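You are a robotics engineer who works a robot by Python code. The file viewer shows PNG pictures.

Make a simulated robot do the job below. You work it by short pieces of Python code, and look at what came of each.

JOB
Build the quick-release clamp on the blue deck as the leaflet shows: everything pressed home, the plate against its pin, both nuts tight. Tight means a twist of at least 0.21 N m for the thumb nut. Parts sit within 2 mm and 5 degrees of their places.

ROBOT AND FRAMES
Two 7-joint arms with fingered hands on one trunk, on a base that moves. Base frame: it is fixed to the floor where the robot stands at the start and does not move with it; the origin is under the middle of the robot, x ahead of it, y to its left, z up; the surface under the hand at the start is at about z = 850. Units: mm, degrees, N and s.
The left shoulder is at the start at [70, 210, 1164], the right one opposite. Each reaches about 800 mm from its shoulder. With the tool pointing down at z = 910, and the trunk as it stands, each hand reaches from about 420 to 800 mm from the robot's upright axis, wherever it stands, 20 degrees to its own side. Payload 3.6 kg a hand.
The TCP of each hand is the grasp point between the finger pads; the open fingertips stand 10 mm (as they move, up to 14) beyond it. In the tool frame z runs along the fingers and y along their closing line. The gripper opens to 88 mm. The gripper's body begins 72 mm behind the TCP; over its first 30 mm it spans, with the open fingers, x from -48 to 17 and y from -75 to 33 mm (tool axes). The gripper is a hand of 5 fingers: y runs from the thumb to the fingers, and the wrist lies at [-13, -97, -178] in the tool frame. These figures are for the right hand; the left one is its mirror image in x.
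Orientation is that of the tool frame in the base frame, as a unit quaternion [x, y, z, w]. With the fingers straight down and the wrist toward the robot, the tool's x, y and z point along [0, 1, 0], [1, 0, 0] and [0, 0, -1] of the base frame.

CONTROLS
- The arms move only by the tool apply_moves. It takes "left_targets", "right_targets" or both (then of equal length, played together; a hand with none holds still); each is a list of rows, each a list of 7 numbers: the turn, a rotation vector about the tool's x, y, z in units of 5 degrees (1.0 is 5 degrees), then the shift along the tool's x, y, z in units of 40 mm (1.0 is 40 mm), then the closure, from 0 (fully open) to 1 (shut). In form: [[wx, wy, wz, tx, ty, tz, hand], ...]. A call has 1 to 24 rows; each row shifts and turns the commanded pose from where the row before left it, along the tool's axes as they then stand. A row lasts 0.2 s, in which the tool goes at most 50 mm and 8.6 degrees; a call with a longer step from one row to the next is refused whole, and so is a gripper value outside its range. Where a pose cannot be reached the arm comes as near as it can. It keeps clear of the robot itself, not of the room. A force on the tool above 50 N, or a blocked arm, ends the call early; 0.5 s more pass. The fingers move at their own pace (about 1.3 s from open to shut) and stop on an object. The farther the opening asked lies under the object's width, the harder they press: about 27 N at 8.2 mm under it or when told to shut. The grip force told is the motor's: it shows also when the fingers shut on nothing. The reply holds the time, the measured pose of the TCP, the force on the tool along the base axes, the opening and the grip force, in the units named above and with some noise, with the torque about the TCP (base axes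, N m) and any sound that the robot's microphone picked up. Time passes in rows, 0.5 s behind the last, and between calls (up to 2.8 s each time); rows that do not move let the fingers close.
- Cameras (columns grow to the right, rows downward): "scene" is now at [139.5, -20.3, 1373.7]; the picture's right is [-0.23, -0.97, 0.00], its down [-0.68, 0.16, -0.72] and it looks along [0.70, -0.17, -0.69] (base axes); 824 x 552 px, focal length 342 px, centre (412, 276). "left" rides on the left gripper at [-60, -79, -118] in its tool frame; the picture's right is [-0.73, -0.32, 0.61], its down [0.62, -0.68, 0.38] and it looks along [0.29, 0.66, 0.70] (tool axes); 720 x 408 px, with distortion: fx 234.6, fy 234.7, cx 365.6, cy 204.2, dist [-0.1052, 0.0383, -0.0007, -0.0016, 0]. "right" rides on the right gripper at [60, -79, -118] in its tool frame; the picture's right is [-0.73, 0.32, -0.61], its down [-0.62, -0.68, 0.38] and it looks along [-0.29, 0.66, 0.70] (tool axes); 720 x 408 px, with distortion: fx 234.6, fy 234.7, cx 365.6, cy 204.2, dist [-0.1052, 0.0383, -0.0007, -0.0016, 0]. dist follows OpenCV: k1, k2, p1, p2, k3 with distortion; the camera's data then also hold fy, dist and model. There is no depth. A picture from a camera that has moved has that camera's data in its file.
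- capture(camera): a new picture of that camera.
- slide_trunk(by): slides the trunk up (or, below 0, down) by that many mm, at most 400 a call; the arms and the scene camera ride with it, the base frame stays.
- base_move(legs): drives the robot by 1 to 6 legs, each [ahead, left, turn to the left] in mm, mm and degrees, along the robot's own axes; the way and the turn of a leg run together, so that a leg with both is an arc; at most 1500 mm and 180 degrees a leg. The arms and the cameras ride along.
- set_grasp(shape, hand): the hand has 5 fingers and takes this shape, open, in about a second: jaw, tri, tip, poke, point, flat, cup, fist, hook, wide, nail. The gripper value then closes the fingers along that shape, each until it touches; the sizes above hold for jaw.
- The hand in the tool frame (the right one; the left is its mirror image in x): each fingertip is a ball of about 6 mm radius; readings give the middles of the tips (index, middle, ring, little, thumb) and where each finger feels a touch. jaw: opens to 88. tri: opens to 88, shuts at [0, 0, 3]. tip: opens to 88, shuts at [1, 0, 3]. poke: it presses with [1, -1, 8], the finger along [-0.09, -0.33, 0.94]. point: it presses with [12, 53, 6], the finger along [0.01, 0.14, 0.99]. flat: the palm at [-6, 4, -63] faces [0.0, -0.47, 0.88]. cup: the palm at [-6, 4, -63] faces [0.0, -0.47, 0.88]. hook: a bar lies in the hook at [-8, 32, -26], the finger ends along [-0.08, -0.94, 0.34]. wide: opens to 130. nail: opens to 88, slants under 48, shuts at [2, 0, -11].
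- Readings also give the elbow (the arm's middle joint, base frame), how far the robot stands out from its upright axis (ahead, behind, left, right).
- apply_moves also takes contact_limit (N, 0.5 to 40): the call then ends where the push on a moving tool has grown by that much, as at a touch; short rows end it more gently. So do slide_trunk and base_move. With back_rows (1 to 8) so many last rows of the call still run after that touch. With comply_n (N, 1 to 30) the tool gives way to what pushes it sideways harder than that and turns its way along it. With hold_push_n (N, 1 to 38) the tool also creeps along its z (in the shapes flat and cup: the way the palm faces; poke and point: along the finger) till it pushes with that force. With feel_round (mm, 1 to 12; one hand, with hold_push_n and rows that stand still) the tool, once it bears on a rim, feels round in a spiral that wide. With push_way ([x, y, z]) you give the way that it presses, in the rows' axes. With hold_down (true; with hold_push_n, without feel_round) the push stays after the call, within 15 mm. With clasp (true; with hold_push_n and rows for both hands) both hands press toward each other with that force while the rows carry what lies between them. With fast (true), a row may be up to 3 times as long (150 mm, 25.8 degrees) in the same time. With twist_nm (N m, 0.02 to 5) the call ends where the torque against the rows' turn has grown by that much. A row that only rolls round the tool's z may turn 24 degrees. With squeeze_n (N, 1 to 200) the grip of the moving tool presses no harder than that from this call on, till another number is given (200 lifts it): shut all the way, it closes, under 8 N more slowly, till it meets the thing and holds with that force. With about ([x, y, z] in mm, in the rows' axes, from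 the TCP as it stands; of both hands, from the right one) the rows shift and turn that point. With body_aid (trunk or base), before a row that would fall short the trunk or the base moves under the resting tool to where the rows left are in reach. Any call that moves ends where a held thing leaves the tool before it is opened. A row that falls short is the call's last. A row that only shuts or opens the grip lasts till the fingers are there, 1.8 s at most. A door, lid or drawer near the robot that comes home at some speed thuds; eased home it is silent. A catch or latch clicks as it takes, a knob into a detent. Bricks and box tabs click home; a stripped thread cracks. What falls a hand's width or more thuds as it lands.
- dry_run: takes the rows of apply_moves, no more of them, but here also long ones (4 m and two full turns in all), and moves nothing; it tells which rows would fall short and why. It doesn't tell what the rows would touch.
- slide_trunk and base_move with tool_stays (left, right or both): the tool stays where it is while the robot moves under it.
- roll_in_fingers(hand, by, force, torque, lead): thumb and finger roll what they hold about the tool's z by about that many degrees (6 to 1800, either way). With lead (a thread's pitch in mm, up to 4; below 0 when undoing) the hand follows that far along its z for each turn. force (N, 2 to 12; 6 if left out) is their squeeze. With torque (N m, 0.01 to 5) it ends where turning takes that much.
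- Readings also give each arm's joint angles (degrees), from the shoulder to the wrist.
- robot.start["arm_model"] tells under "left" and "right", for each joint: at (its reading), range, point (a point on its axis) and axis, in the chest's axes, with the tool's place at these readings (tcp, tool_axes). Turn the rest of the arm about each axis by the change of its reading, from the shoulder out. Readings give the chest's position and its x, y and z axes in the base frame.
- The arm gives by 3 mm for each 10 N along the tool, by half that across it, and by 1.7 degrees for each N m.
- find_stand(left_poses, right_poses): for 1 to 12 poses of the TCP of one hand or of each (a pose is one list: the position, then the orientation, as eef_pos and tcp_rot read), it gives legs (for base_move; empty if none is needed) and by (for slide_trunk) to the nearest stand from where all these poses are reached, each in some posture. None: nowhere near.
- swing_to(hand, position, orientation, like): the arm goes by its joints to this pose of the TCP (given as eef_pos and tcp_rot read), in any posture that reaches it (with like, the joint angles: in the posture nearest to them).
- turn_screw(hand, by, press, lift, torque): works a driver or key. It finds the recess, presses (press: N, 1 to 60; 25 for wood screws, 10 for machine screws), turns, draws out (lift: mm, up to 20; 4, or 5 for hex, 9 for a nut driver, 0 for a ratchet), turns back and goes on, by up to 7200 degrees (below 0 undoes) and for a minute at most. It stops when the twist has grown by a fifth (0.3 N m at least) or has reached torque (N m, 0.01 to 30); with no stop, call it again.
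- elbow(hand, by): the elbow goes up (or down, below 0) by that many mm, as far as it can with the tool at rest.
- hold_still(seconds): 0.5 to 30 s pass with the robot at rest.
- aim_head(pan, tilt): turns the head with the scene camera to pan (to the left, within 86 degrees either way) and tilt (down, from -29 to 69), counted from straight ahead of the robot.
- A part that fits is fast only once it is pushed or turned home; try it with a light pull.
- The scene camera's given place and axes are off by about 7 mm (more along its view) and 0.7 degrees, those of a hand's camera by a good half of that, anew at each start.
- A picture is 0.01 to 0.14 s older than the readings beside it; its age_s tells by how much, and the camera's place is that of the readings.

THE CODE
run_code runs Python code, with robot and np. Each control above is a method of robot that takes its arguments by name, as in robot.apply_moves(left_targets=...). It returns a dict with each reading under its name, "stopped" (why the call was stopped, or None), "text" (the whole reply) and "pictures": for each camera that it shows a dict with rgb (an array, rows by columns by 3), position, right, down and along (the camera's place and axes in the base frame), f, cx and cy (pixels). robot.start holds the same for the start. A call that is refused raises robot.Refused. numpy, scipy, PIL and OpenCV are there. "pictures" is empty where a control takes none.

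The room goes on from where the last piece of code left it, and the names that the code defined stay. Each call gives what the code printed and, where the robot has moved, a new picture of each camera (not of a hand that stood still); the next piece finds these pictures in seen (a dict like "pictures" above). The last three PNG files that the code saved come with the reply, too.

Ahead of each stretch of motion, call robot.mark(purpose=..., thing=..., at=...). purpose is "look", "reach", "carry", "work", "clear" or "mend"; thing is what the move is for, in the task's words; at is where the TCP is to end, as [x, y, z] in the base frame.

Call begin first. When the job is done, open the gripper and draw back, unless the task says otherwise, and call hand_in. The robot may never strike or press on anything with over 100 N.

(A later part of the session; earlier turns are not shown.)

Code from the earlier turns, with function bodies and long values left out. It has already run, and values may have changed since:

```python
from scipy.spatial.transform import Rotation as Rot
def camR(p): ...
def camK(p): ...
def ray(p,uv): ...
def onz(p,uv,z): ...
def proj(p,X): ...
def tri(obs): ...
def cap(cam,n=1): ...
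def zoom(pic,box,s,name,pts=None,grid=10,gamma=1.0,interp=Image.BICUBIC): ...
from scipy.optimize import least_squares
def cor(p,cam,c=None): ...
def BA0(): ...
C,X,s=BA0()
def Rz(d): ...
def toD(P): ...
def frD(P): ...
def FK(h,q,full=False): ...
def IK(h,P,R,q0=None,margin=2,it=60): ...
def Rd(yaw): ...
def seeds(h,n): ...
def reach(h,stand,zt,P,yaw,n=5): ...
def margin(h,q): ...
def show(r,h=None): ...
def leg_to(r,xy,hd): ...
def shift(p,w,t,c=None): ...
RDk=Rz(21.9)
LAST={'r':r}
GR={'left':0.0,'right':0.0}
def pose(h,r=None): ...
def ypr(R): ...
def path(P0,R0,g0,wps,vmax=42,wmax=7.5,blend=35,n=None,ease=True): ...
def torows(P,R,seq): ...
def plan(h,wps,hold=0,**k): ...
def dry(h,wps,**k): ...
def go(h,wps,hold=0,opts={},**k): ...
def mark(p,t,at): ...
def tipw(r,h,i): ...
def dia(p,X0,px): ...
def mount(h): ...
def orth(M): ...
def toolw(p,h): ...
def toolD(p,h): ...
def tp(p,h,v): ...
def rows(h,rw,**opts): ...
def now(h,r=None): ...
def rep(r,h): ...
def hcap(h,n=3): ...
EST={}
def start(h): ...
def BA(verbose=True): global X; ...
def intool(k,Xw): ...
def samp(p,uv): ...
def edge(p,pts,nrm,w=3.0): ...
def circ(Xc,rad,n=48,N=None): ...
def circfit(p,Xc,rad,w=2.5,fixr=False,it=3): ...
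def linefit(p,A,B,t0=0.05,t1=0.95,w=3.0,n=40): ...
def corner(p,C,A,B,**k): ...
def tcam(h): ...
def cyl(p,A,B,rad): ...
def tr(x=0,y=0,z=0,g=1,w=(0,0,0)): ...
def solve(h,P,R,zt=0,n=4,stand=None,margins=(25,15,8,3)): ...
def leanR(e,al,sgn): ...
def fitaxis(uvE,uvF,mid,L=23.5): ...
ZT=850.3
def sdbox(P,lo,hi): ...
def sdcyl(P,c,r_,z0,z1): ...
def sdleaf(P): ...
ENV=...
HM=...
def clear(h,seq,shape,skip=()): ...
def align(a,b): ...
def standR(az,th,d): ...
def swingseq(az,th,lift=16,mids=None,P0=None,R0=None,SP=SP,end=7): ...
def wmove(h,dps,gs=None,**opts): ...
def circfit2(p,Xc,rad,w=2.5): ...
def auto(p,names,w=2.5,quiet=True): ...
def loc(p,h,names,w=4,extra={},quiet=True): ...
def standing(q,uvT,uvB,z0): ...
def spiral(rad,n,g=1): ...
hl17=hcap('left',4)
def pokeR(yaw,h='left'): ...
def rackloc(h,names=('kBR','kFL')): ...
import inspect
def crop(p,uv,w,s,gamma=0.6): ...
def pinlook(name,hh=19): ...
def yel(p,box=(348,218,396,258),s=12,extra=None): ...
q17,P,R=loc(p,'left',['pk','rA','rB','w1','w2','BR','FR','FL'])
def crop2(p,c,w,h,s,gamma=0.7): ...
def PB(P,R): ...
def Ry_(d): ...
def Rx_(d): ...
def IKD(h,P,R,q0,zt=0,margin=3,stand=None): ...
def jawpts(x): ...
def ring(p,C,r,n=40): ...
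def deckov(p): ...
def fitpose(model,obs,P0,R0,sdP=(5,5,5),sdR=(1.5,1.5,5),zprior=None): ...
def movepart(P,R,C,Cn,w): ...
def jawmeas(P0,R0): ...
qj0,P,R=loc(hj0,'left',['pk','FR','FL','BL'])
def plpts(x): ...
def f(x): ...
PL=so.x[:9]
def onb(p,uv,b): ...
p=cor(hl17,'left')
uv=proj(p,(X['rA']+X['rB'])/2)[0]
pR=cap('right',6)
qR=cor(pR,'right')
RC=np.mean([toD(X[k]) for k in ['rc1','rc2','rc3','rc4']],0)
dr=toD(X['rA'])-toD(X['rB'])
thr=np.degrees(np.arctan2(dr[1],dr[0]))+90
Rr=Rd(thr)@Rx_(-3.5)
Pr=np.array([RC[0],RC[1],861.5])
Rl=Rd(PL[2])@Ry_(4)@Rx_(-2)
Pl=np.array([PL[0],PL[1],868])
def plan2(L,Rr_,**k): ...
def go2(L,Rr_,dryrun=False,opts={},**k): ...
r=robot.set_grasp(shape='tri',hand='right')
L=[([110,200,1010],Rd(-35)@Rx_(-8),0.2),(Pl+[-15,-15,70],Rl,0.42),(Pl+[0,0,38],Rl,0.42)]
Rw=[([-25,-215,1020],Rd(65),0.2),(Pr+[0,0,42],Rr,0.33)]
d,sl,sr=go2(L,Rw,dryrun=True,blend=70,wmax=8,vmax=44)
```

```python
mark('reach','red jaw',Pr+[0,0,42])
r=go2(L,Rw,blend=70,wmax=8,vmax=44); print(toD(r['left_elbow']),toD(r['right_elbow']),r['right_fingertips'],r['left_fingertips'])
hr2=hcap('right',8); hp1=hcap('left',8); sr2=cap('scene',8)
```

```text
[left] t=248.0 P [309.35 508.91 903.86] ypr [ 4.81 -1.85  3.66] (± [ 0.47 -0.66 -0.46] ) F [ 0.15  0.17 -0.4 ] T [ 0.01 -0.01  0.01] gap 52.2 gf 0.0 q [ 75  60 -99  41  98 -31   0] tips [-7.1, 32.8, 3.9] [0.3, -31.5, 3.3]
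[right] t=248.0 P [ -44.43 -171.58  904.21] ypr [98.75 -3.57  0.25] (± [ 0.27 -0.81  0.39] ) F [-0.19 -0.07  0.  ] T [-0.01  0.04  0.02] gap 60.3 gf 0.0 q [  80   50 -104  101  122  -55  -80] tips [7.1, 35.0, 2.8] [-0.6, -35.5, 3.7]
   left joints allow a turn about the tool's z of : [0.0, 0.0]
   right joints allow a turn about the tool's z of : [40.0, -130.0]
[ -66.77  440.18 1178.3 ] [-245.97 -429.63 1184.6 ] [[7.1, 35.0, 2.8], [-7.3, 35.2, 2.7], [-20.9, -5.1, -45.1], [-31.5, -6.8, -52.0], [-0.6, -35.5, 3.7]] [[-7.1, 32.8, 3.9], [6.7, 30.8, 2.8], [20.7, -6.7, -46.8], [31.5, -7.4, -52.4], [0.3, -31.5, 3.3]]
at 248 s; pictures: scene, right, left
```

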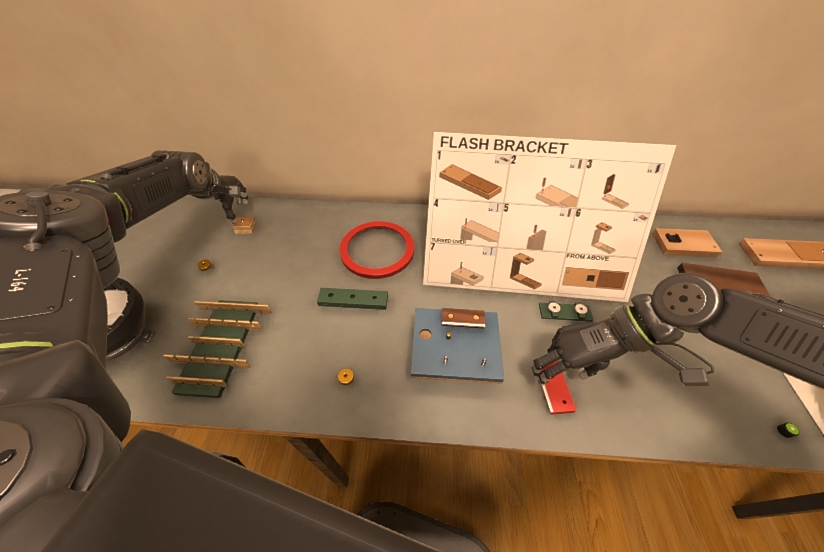

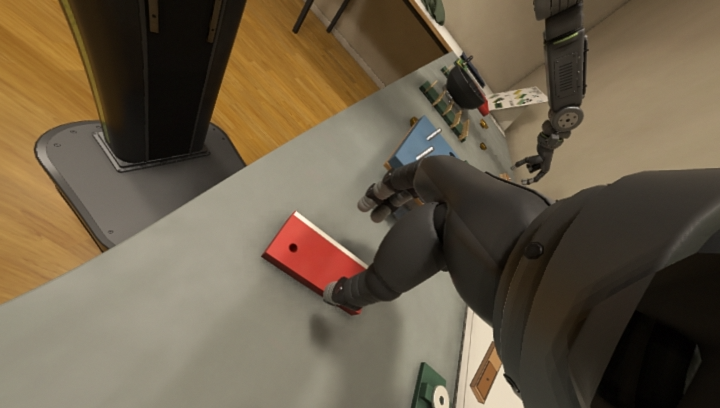

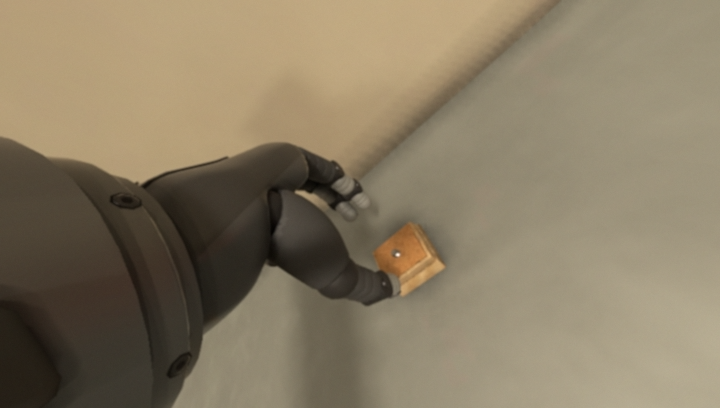

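```python
qr2=cor(hr2,'right')
Pw,Rw_=toolw(hr2,'right')
tips=[ring(qr2,Pw+Rw_@t,6) for t in hr2['tips'][[0,1,4]]]
def ball(p,C,r=6):
    ax=np.array(C)-p['position']; ax/=np.linalg.norm(ax); q=proj(p,circ(np.array(C,float),r,24,ax)); return np.r_[q,q[:1]]
tips=[ball(qr2,Pw+Rw_@t,6) for t in hr2['tips'][[0,1,4]]]
zoom(qr2,(250,185,410,325),8,'a.png',gamma=0.7,pts=[proj(qr2,X[k]) for k in ['rA','rB','rc1','rc2','rc3','rc4']]+tips)
zoom(qr2,(375,100,500,185),10,'b.png',gamma=0.8,pts=[proj(qr2,X[k]) for k in ['s1','s2','FL','FR','BL','n1']])
qs=cor(sr2,'scene')
zoom(qs,(520,335,620,425),11,'c.png',gamma=0.7,pts=[ball(qs,Pw+Rw_@t,6) for t in hr2['tips'][[0,1,4]]]+[proj(qs,X[k]) for k in ['rB','rc3','rc4']])
```

```text
at 248 s; pictures: a.png, b.png, c.png
```

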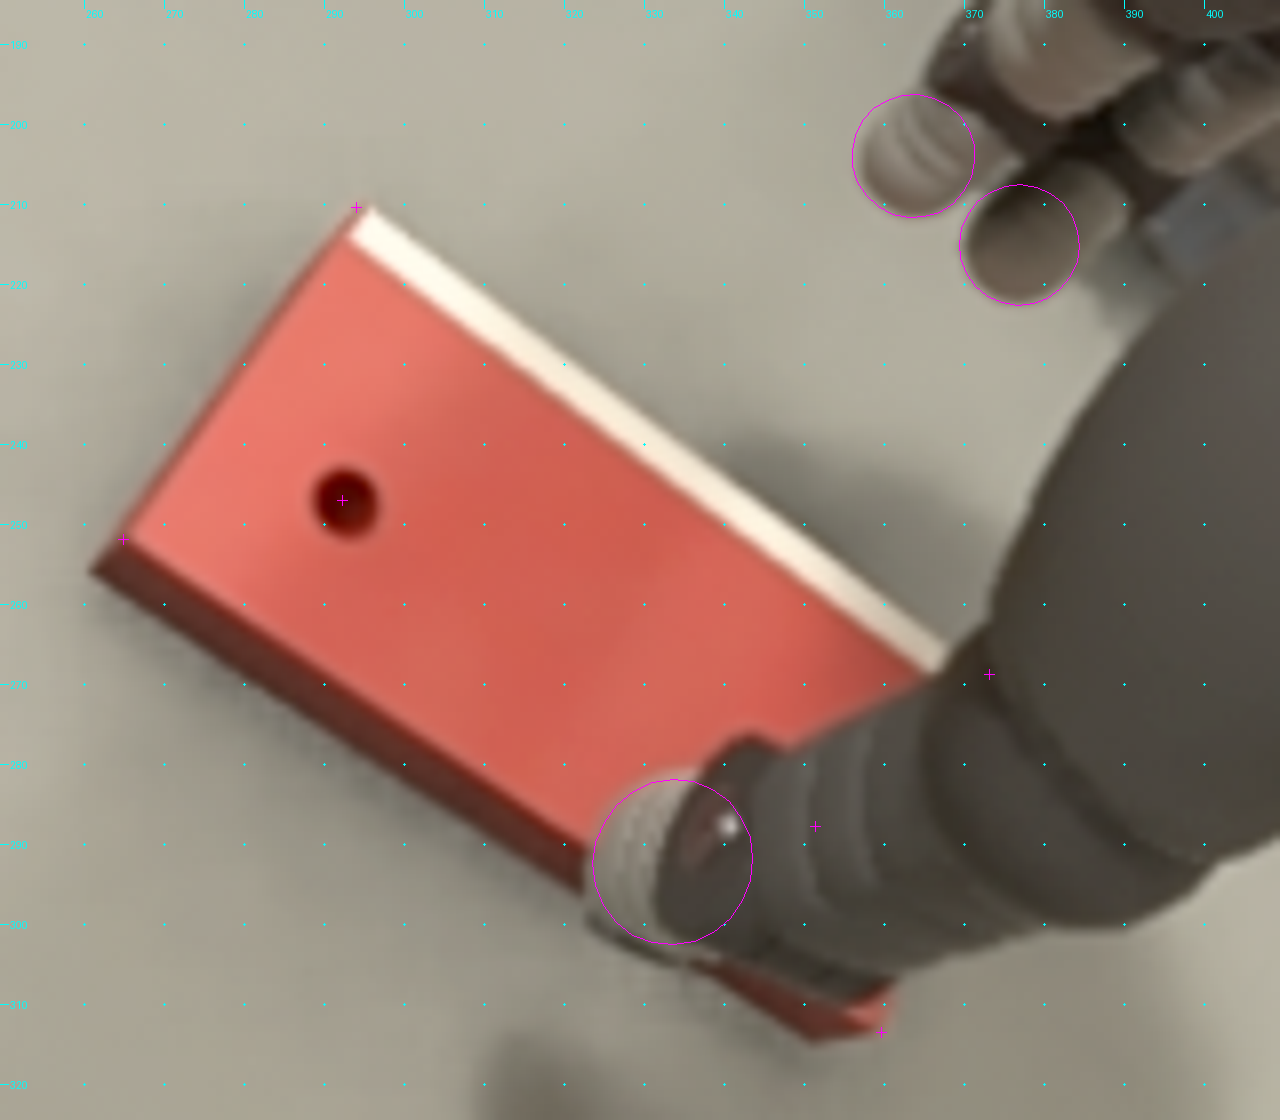

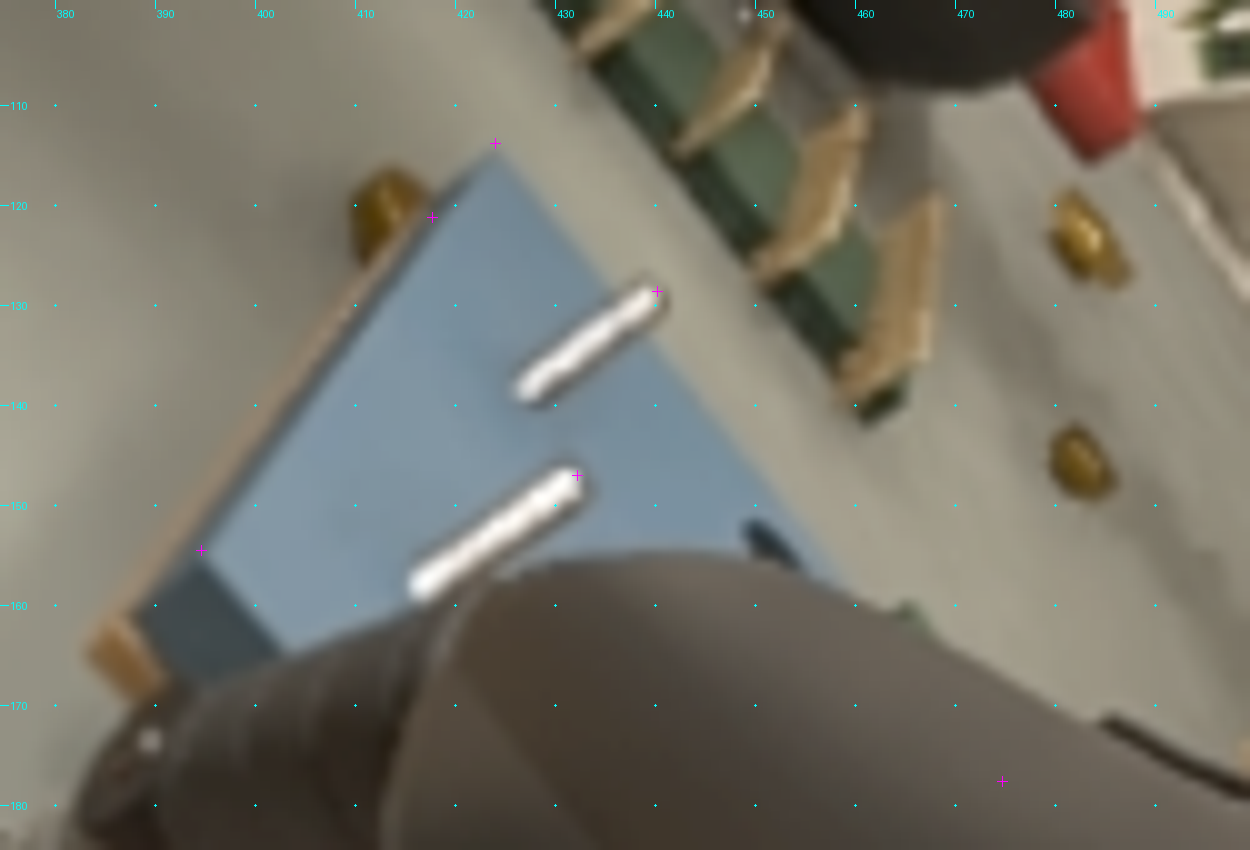

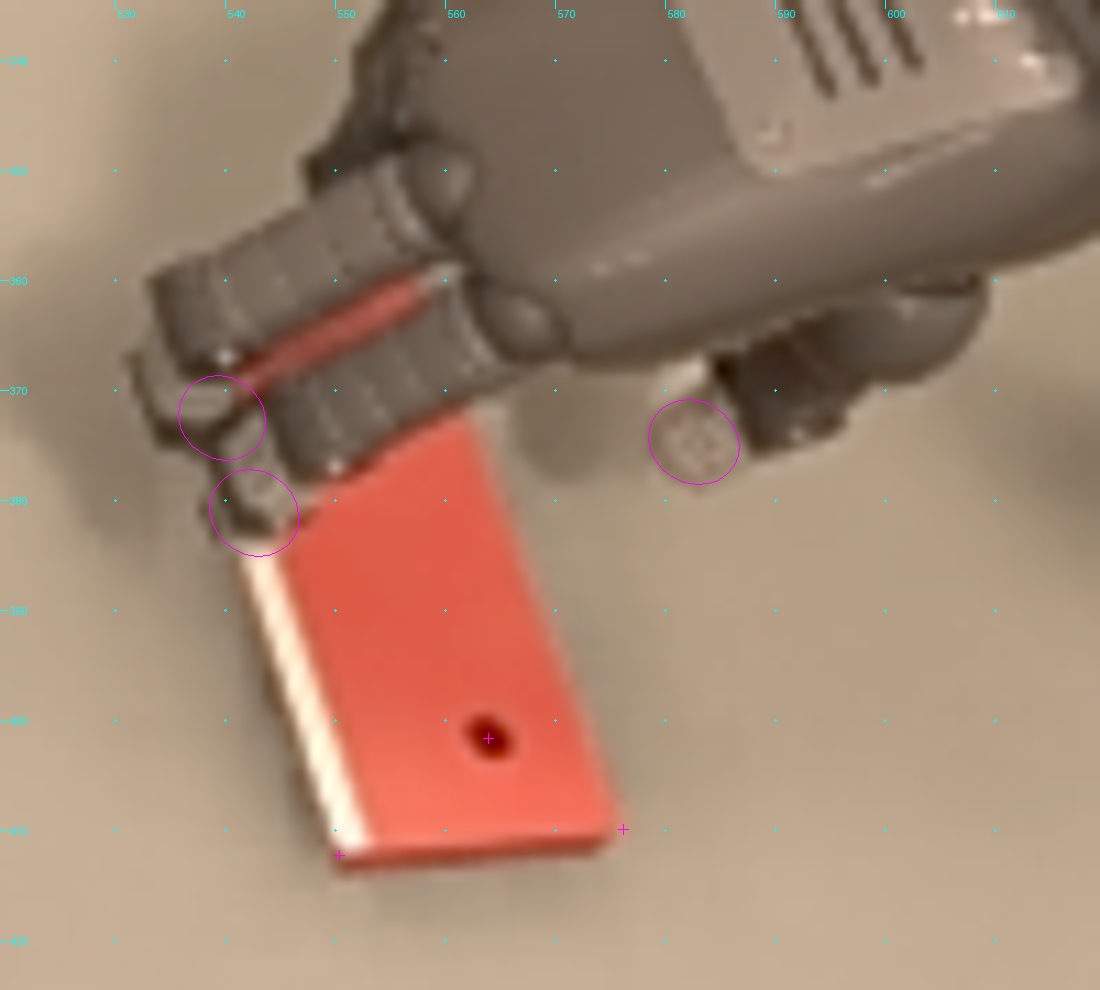

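```python
mark('reach','red jaw',Pr)
r=go('right',[(Pr+[0,0,5],Rr,0.39)],vmax=25)
P,R=now('right')
r=wmove('right',[[Pr[0]-P[0],Pr[1]-P[1],-1.5*k] for k in range(1,7)],contact_limit=2); print(r['right_fingertips'])
hr3=hcap('right',8); qr3=cor(hr3,'right'); P,R=toolD(hr3,'right'); print([P+R@t for t in hr3['tips'][[0,1,4]]])
zoom(qr3,(270,160,420,310),8,'a.png',gamma=0.7,pts=[proj(qr3,X[k]) for k in ['rA','rB','rc1','rc2','rc3','rc4']])
```

```text
[right] t=249.0 P [ -40.81 -171.72  865.94] ypr [98.81 -3.52 -0.11] (± [ 0.14 -0.77  0.86] ) F [-0.58  0.09  0.5 ] T [ 0.   -0.01  0.  ] gap 52.3 gf 0.0 q [  75   48 -104   96  121  -53  -84] tips [6.7, 33.1, 3.9] [0.1, -33.4, 2.1]
   right joints allow a turn about the tool's z of : [40.0, -130.0]
[right] t=250.7 P [ -41.55 -171.8   861.59] ypr [98.81 -3.43 -0.18] (± [ 0.92 -0.79  0.21] ) F [-0.46  0.35  1.6 ] T [-0.07 -0.01 -0.01] gap 52.8 gf 0.0 q [  74   48 -104   96  120  -52  -84] tips [6.7, 33.1, 3.9] [0.3, -33.9, 2.7]
STOPPED: stopped in row 6 (right hand): the force on the tool changed by as much as was asked; the commanded pose now lies on the row's line, as far along as the tool got
   right_touch : [None, None, None, None, [4.2, -36.7, 9.7]]
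   right joints allow a turn about the tool's z of : [40.0, -130.0]
[[6.7, 33.1, 3.9], [-6.3, 31.6, 3.1], [-20.9, -5.1, -45.1], [-31.5, -6.8, -52.0], [0.3, -33.9, 2.7]]
[array([ -53.26, -139.94,  859.67]), array([ -40.18, -139.48,  860.42]), array([ -36.68, -205.12,  856.84])]
at 251 s; pictures: scene, right, a.png
```

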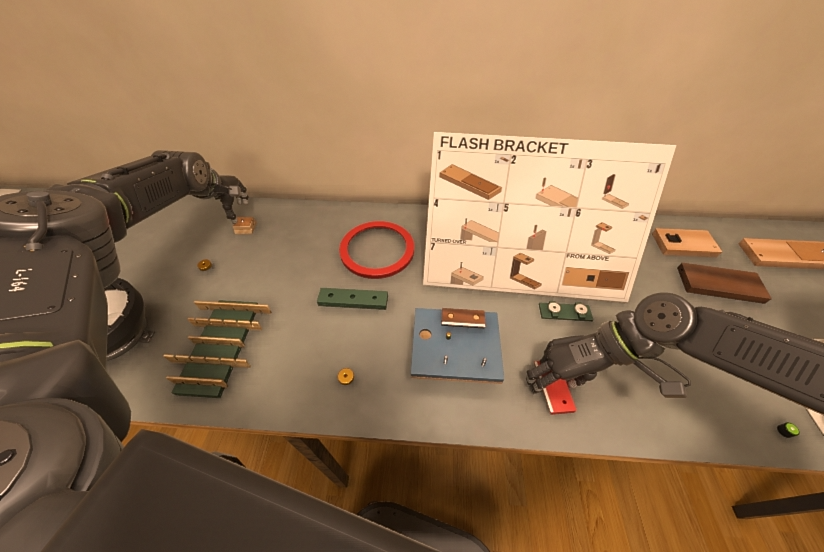

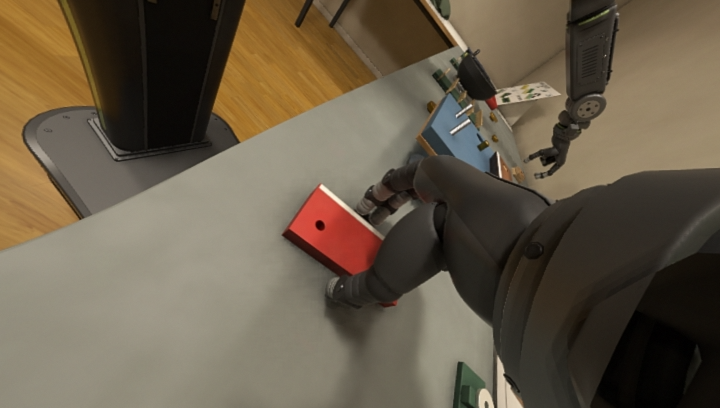

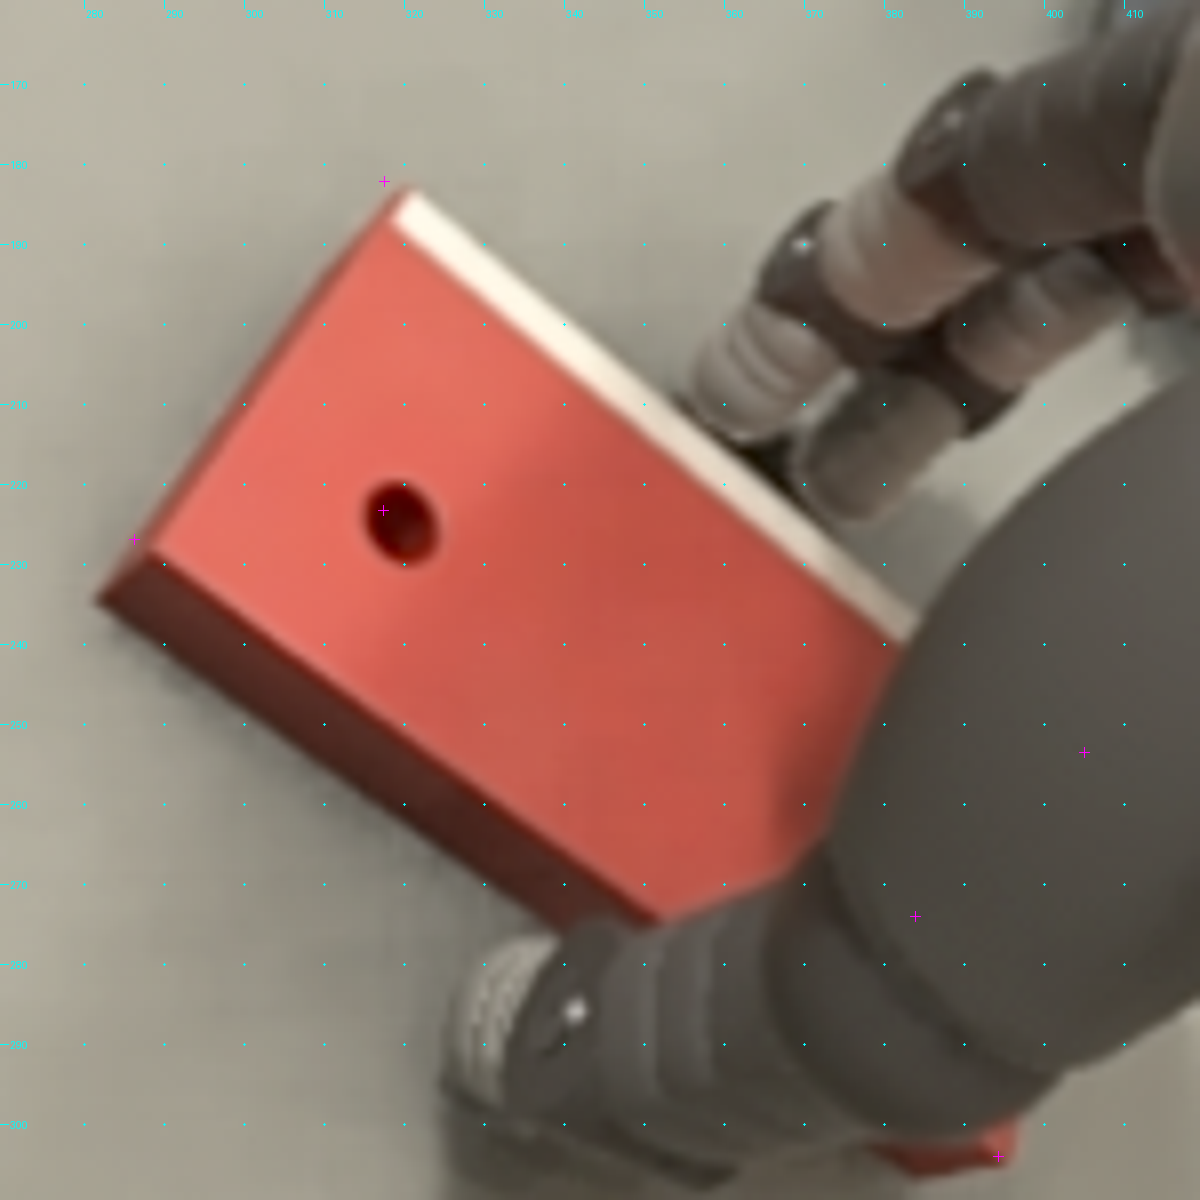

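```python
r=rows('right',[tr(z=-0.9,g=0.45),tr(g=1)],squeeze_n=6); print(r['right_fingertips'])
hr4=hcap('right',8); qr4=cor(hr4,'right')
zoom(qr4,(270,160,420,310),8,'a.png',gamma=0.7,pts=[proj(qr4,X[k]) for k in ['rA','rB','rc1','rc2','rc3','rc4']])
```

```text
[right] t=252.2 P [ -41.99 -171.54  862.4 ] ypr [98.84 -3.45 -0.2 ] (± [ 0.34 -0.92  0.9 ] ) F [-0.56 -0.22  0.6 ] T [0.01 0.04 0.04] gap 38.9 gf 6.1 q [  74   48 -104   96  120  -52  -84] tips [7.6, 25.7, 3.4] [0.0, -25.5, 2.8]
   right_touch : [[7.0, 22.1, 2.7], [-7.3, 22.1, 3.3], None, None, [-0.1, -20.5, 2.8]]
   right joints allow a turn about the tool's z of : [40.0, -130.0]
[[7.6, 25.7, 3.4], [-6.7, 26.8, 2.9], [-20.3, -5.3, -51.0], [-30.2, -6.5, -56.4], [0.0, -25.5, 2.8]]
at 252 s; pictures: scene, right, a.png
```

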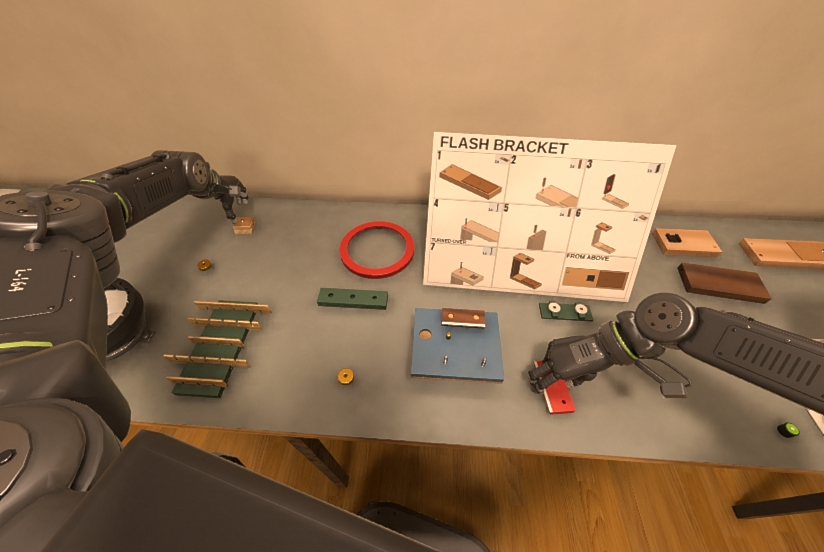

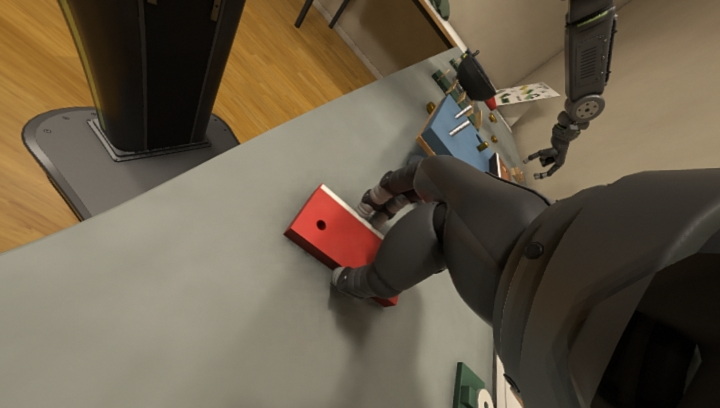

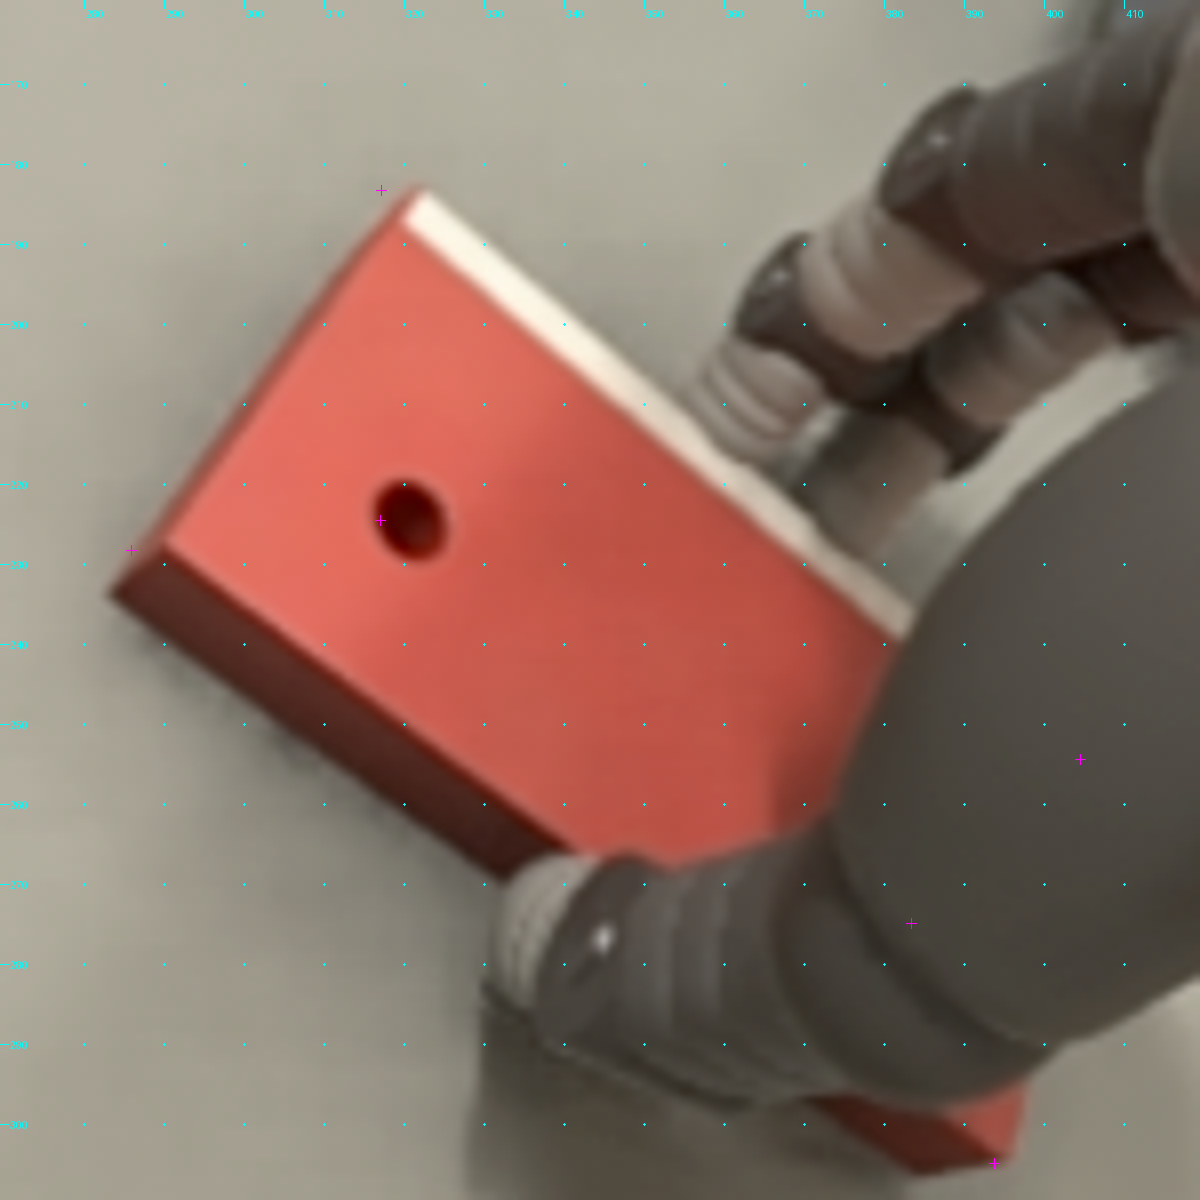

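```python
Rq=Rd(0.4)@Rx_(-3.5)
seq=[(Pr+[0,0,30],Rr,1),([-42,-150,962],Rd(thr-30)@Rx_(-3.5),1),([-36.5,-10,970],Rq,1),([-36.5,-10,962],Rq,1)]
mark('carry','red jaw',[-36.5,-10,962])
d=dry('right',seq,blend=30,wmax=8)
if 'every row' in d['text']:
    r=go('right',seq,blend=30,wmax=8); print(toD(r['right_elbow']),r['right_fingertips'])
    hr5=hcap('right',8); sr5=cap('scene',8)
```

```text
15 rows
every row is in reach
right fingertips at the last pose, as now bent (base frame): [[813.0, 65.0, 961.0], [808.0, 52.0, 961.0], [770.0, 52.0, 1013.0], [765.0, 44.0, 1018.0], [762.0, 77.0, 957.0]]
[right] t=256.0 P [-38.7  -10.11 961.82] ypr [ 0.8  -3.36 -0.05] (± [0.66 0.01 1.38] ) F [ 0.15  0.17 -0.9 ] T [-0.   -0.02 -0.01] gap 38.4 gf 6.3 q [  96   16 -115  131   38  -81  112] tips [7.8, 25.9, 3.5] [0.0, -25.5, 2.8]
   right_touch : [[8.3, 22.1, 3.1], [-7.4, 21.2, 2.6], None, None, [0.7, -21.1, 3.1]]
   right joints allow a turn about the tool's z of : [80.0, -80.0]
[-121.49 -296.38 1244.  ] [[7.8, 25.9, 3.5], [-6.7, 26.8, 2.9], [-21.9, -4.9, -54.1], [-30.8, -4.8, -58.9], [0.0, -25.5, 2.8]]
at 256 s; pictures: scene, right
```

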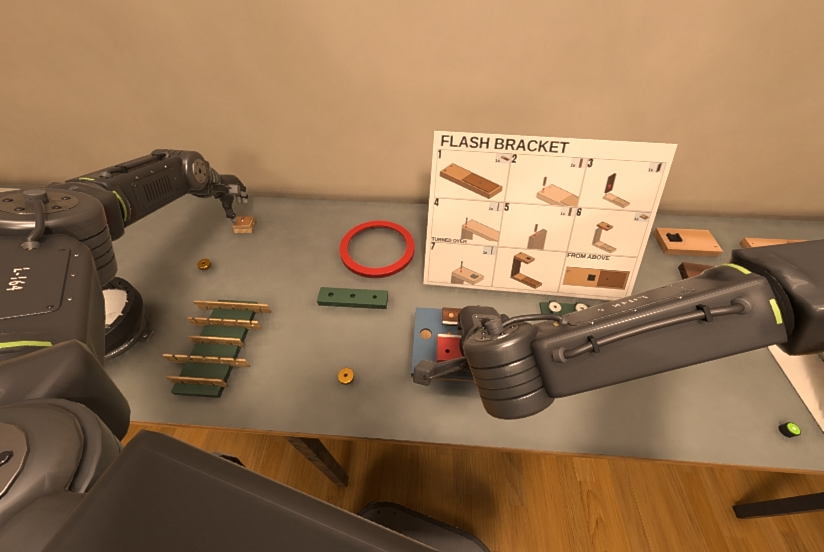

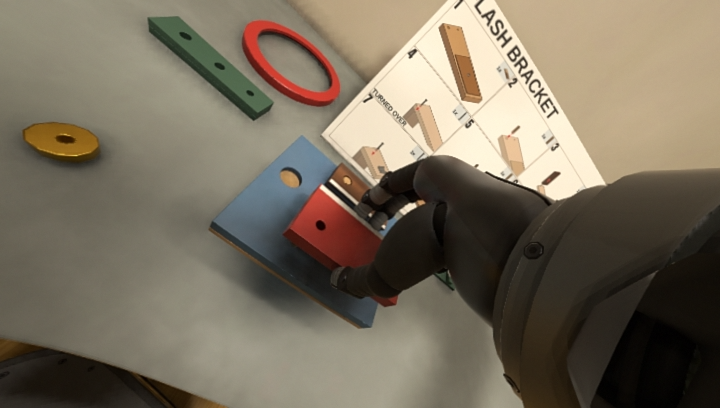

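```python
qr5,P5r,R5r=loc(hr5,'right',['pk','FR','FL','BL'],quiet=False); print(P5r,ypr(R5r))
qs5=loc(sr5,'scene',['pk','BL'],extra={},quiet=False)[0]
zoom(qr5,(270,160,420,335),7,'a.png',gamma=0.7,pts=deckov(qr5))
zoom(qs5,(400,295,500,395),11,'b.png',gamma=0.7,pts=deckov(qs5))
zoom(qr5,(195,125,330,260),8,'c.png',gamma=0.7,pts=deckov(qr5))
```

```text
pk [0.44 0.52] r 10.06 e 0.05
FR [0.33 0.1 ]
FL [-0.3  -0.67]
BL [0.08 0.27]
loc ['pk', 'FR', 'FL', 'BL'] shift [-0.34 -0.12 -0.29] res 0.38
[-39.   -10.17 961.53] [ 0.79 -3.31  0.02]
pk [0.05 0.01] r 10.09 e 0.06
BL [-0.04  0.62]
loc ['pk', 'BL'] shift [0.13 0.05 0.14] res 0.23
at 256 s; pictures: a.png, b.png, c.png
```

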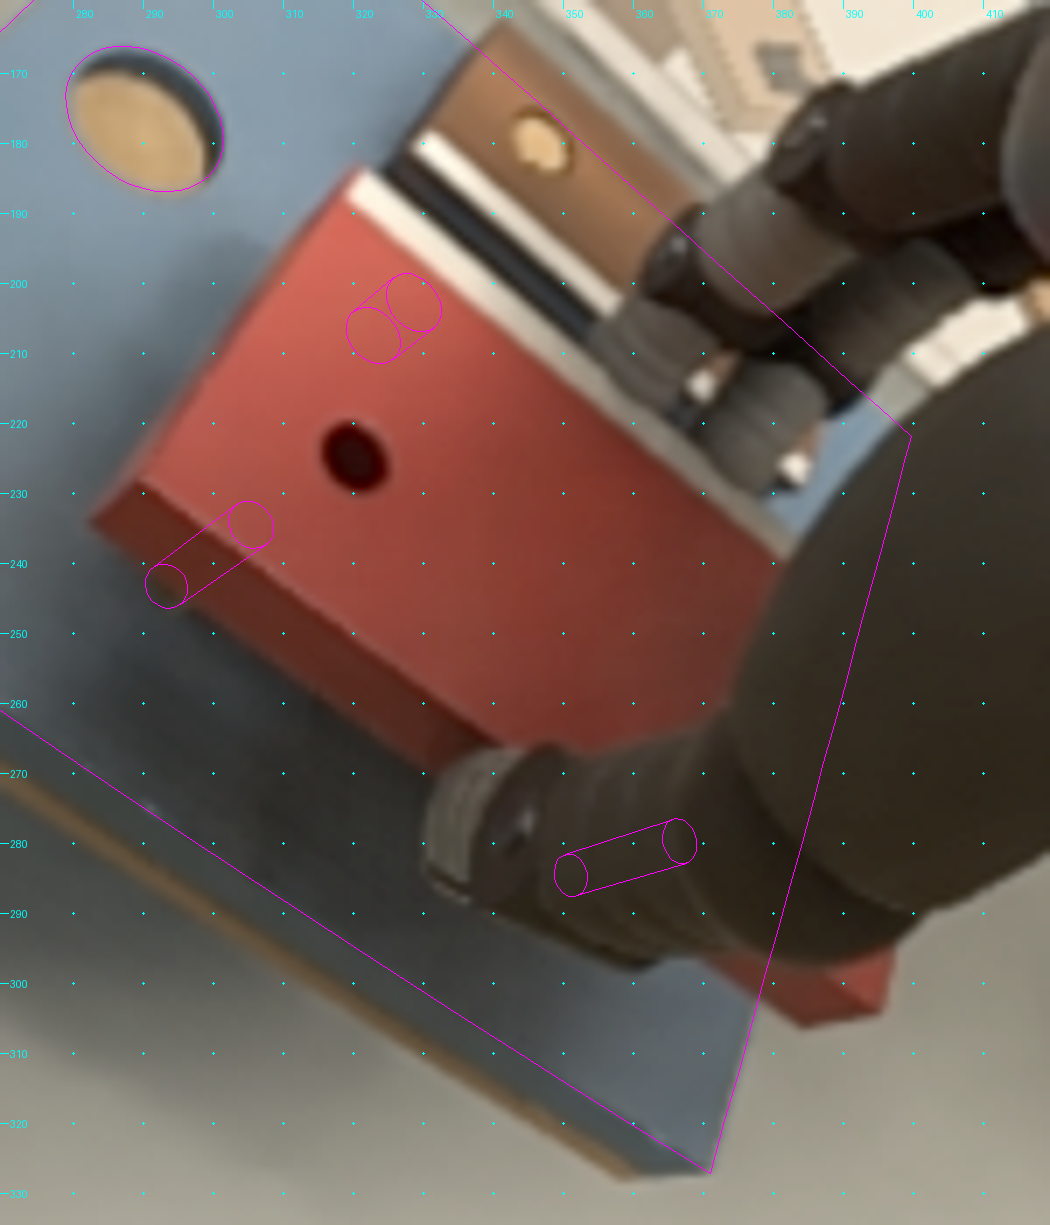

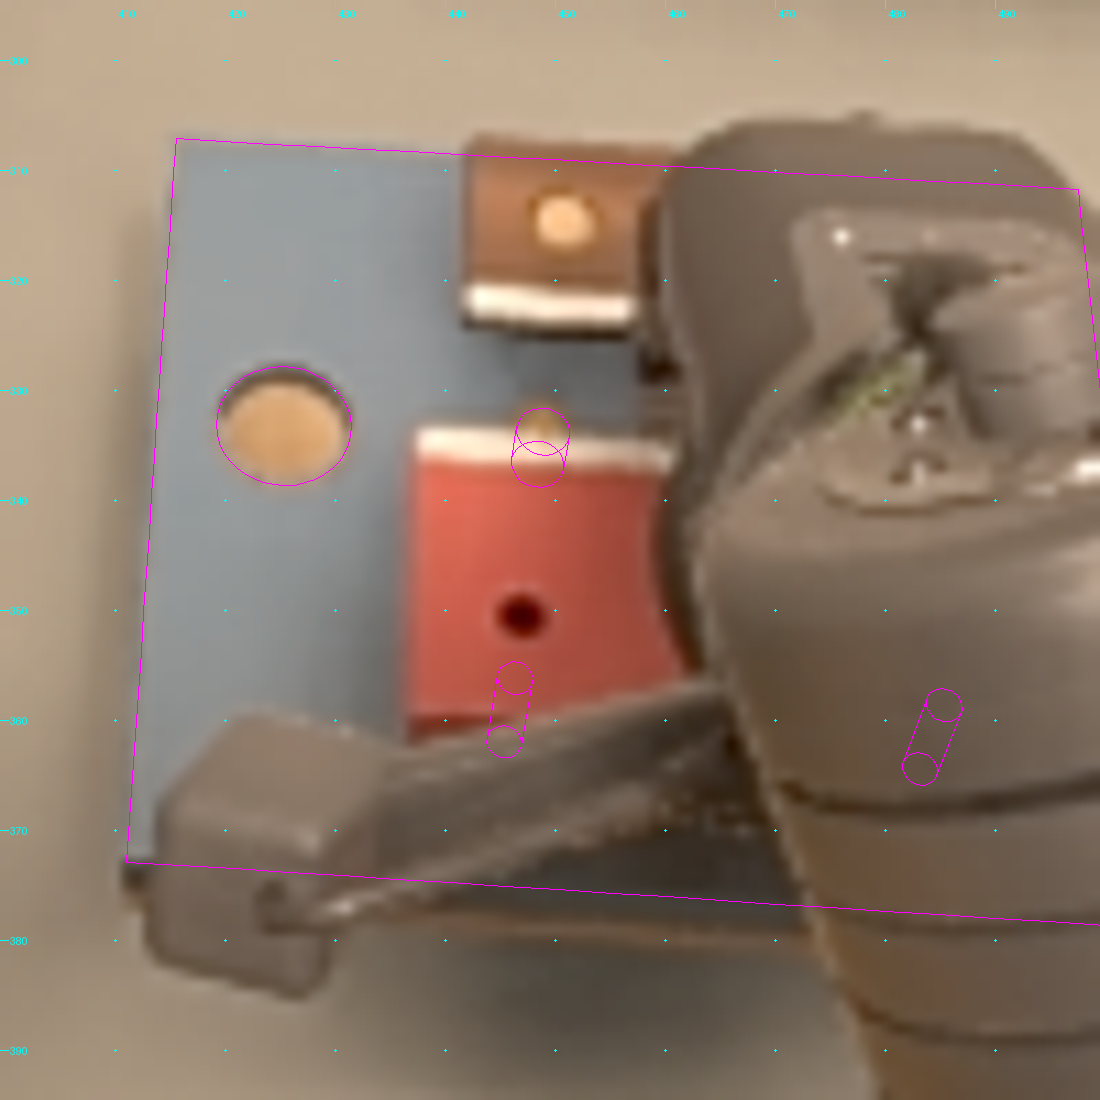

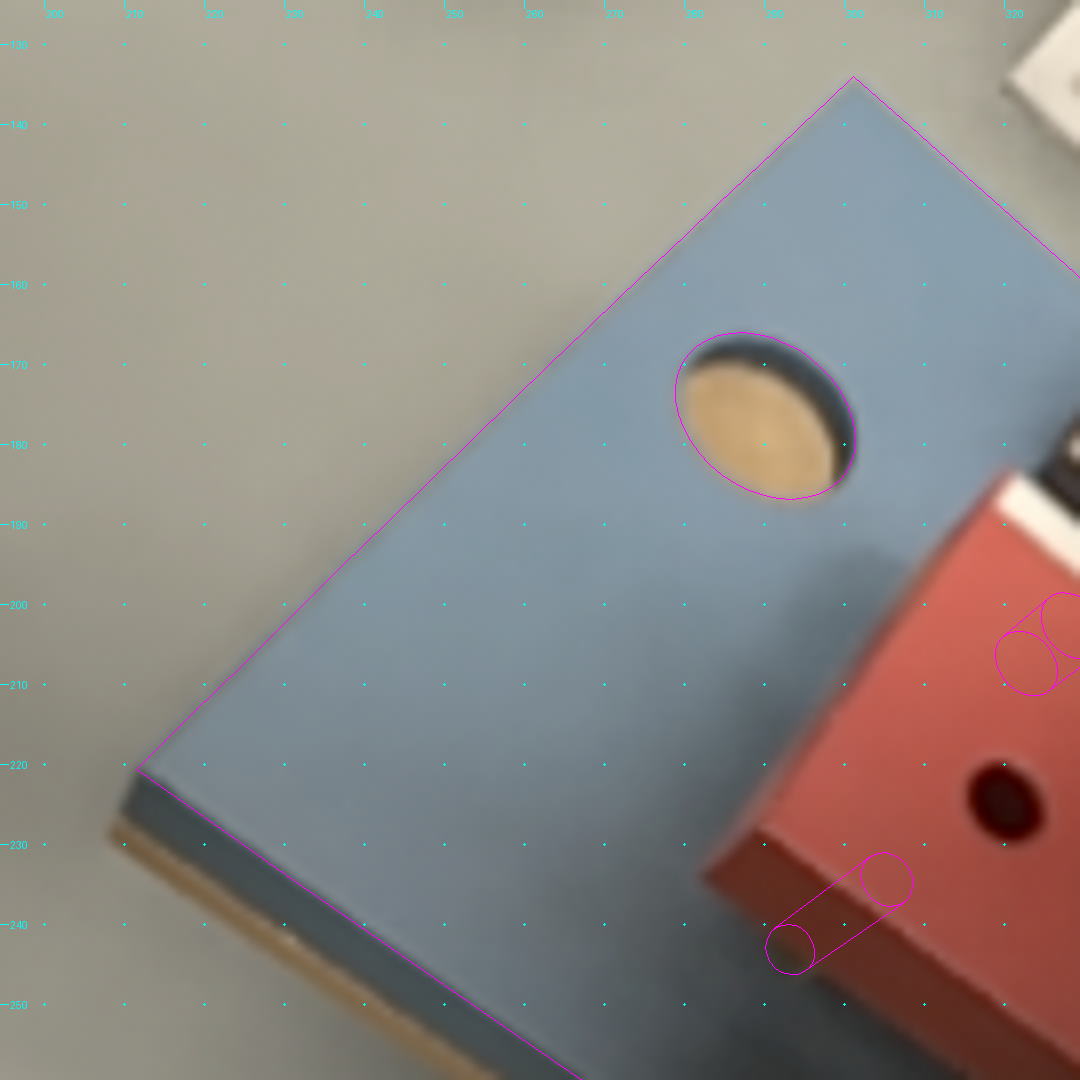

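```python
def rmodel(x):
    Wb,Wl,Lh,H=x
    return {'h1':np.array([0,30,H]),'h2':np.array([0,-30,H]),'bt1':np.array([-Wb,Lh,H]),'bb1':np.array([-Wb,Lh,0]),'bt2':np.array([-Wb,-Lh,H]),'bb2':np.array([-Wb,-Lh,0]),'l1':np.array([Wl,Lh,H])}
o3={'h1':(319.7,225.0),'bt1':(288.1,228.1),'bb1':(281.0,234.5),'l1':(320.3,182.2),'bt2':(395.3,305.0),'bb2':(384.2,306.6)}
o2={'h1':(292.7,247.4),'bt1':(264.8,251.7),'bb1':(260.4,255.8),'l1':(295.2,209.7),'bt2':(360.0,313.3),'bb2':(351.2,314.8)}
C0=(toD(X['rA'])+toD(X['rB']))/2; C0[2]=ZT
def f(x):
    M=rmodel(x[:4]); out=[]
    for i,(p,o) in enumerate([(qr3,o3),(qr2,o2)]):
        out+=[(proj(p,frD(C0+x[4+3*i:7+3*i]+Rz(thr+x[10])@M[k]))[0]-uv)/0.3 for k,uv in o.items()]
    return np.r_[np.concatenate(out),x[4:10]/1.0,x[10]/0.2]
so=least_squares(f,np.r_[14.9,27.7,43,11,np.zeros(7)]); print(so.x,np.abs(so.fun).max()); RM=rmodel(so.x[:4])
o5={'h1':(320.3,224.8),'bt1':(288.8,227.8),'bb1':(281.8,234.2),'l1':(321.0,182.9),'bt2':(395.4,304.1),'bb2':(384.6,306.4)}
os5={'h1':(446.9,350.5),'bt1':(436.4,359.6),'l1':(437.2,333.3)}
Pr5,Rr5=fitpose(RM,[(qr5,o5,0.3),(qs5,os5,0.25)],np.array([-44,-12,950.]),Rz(0.8),sdR=(1,1.2,3))
print(Pr5,np.degrees(Rot.from_matrix(Rr5).as_rotvec()))
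print('holes bottom',Pr5+Rr5@[0,30,0],Pr5+Rr5@[0,-30,0],'studs',toD(X['s1']),toD(X['s2']))
print(toD(tri([(qr5,o5['h1']),(qs5,os5['h1'])])[0]))
```

```text
[14.89 28.77 44.84 11.18  1.65  0.21 -0.23  0.39 -0.   -0.12  0.08] 1.6544848689518776
fit res [-1.7 -0.1  0.4  0.1 -0.6  0.  -1.2 -1.3  0.4  0.6 -0.1 -0.2  1.7  0.3  3.3 -1.5  2.1 -0.8] sd [0.32 0.21 0.45 0.45 0.57 0.27]
[-44.44 -11.37 949.43] [-0.21 -0.13  0.78]
holes bottom [-44.85  18.63 949.31] [-44.03 -41.37 949.54] studs [-42.87  18.39 937.89] [-42.4  -41.65 938.02]
[-46.6   19.33 963.55]
at 256 s; pictures: none, as the robot has not moved
```

```python
SM=(toD(X['s1'])+toD(X['s2']))/2
Pn,Rn=movepart(P5r,R5r,Pr5,[SM[0],SM[1],939.8],[0.2,0.1,-0.33])
EST['right']=(P5r,R5r)
mark('carry','red jaw',Pn+[0,0,-22])
r=go('right',[(Pn,Rn,1)],vmax=10)
def redmeas():
    h=hcap('right',8); q,P,R=loc(h,'right',['pk','FR','FL','BL']); s=cap('scene',8); qs=loc(s,'scene',['pk','BL'])[0]
    Cs=[P+R@(R5r.T@(Pr5+Rr5@np.array(v)-P5r)) for v in ([0,30,11.2],[0,-30,11.2])]
    u1=circfit(q,frD(Cs[0]),3.05,2.0); u2=circfit(qs,frD(Cs[0]),3.05,2.0)
    print('by hand pose',Cs,'hand cam',u1[0],toD(u1[1]),'scene',toD(u2[1]),'hand',P,ypr(R)); return q,qs,P,R
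qr6,qs6,P6,R6=redmeas()
zoom(qr6,(270,160,420,335),7,'a.png',gamma=0.6,pts=deckov(qr6))
```

```text
[right] t=256.8 P [-35.54 -10.65 951.03] ypr [ 0.28 -3.29 -0.09] (± [ 1.23 -0.97 -0.33] ) F [ 0.41 -0.48 -0.5 ] T [ 0.04  0.01 -0.01] gap 38.4 gf 5.7 q [  97   14 -118  130   37  -79  115] tips [7.8, 25.9, 3.5] [0.0, -25.5, 2.8]
   right_touch : [[7.2, 22.1, 3.0], [-7.6, 21.8, 2.3], None, None, [0.1, -20.5, 3.5]]
   right joints allow a turn about the tool's z of : [70.0, -220.0]
loc ['pk', 'FR', 'FL', 'BL'] shift [-1.02  0.39  0.5 ] res 0.38
loc ['pk', 'BL'] shift [0.14 0.11 0.14] res 0.27
by hand pose [array([-42.14,  18.72, 950.45]), array([-41.81, -41.28, 950.8 ])] hand cam [320.22 224.86] [-42.01  18.45 950.45] scene [-41.92  19.25 950.45] hand [-36.5  -10.17 951.52] [ 0.34 -3.24 -0.09]
at 257 s; pictures: scene, right, a.png
```

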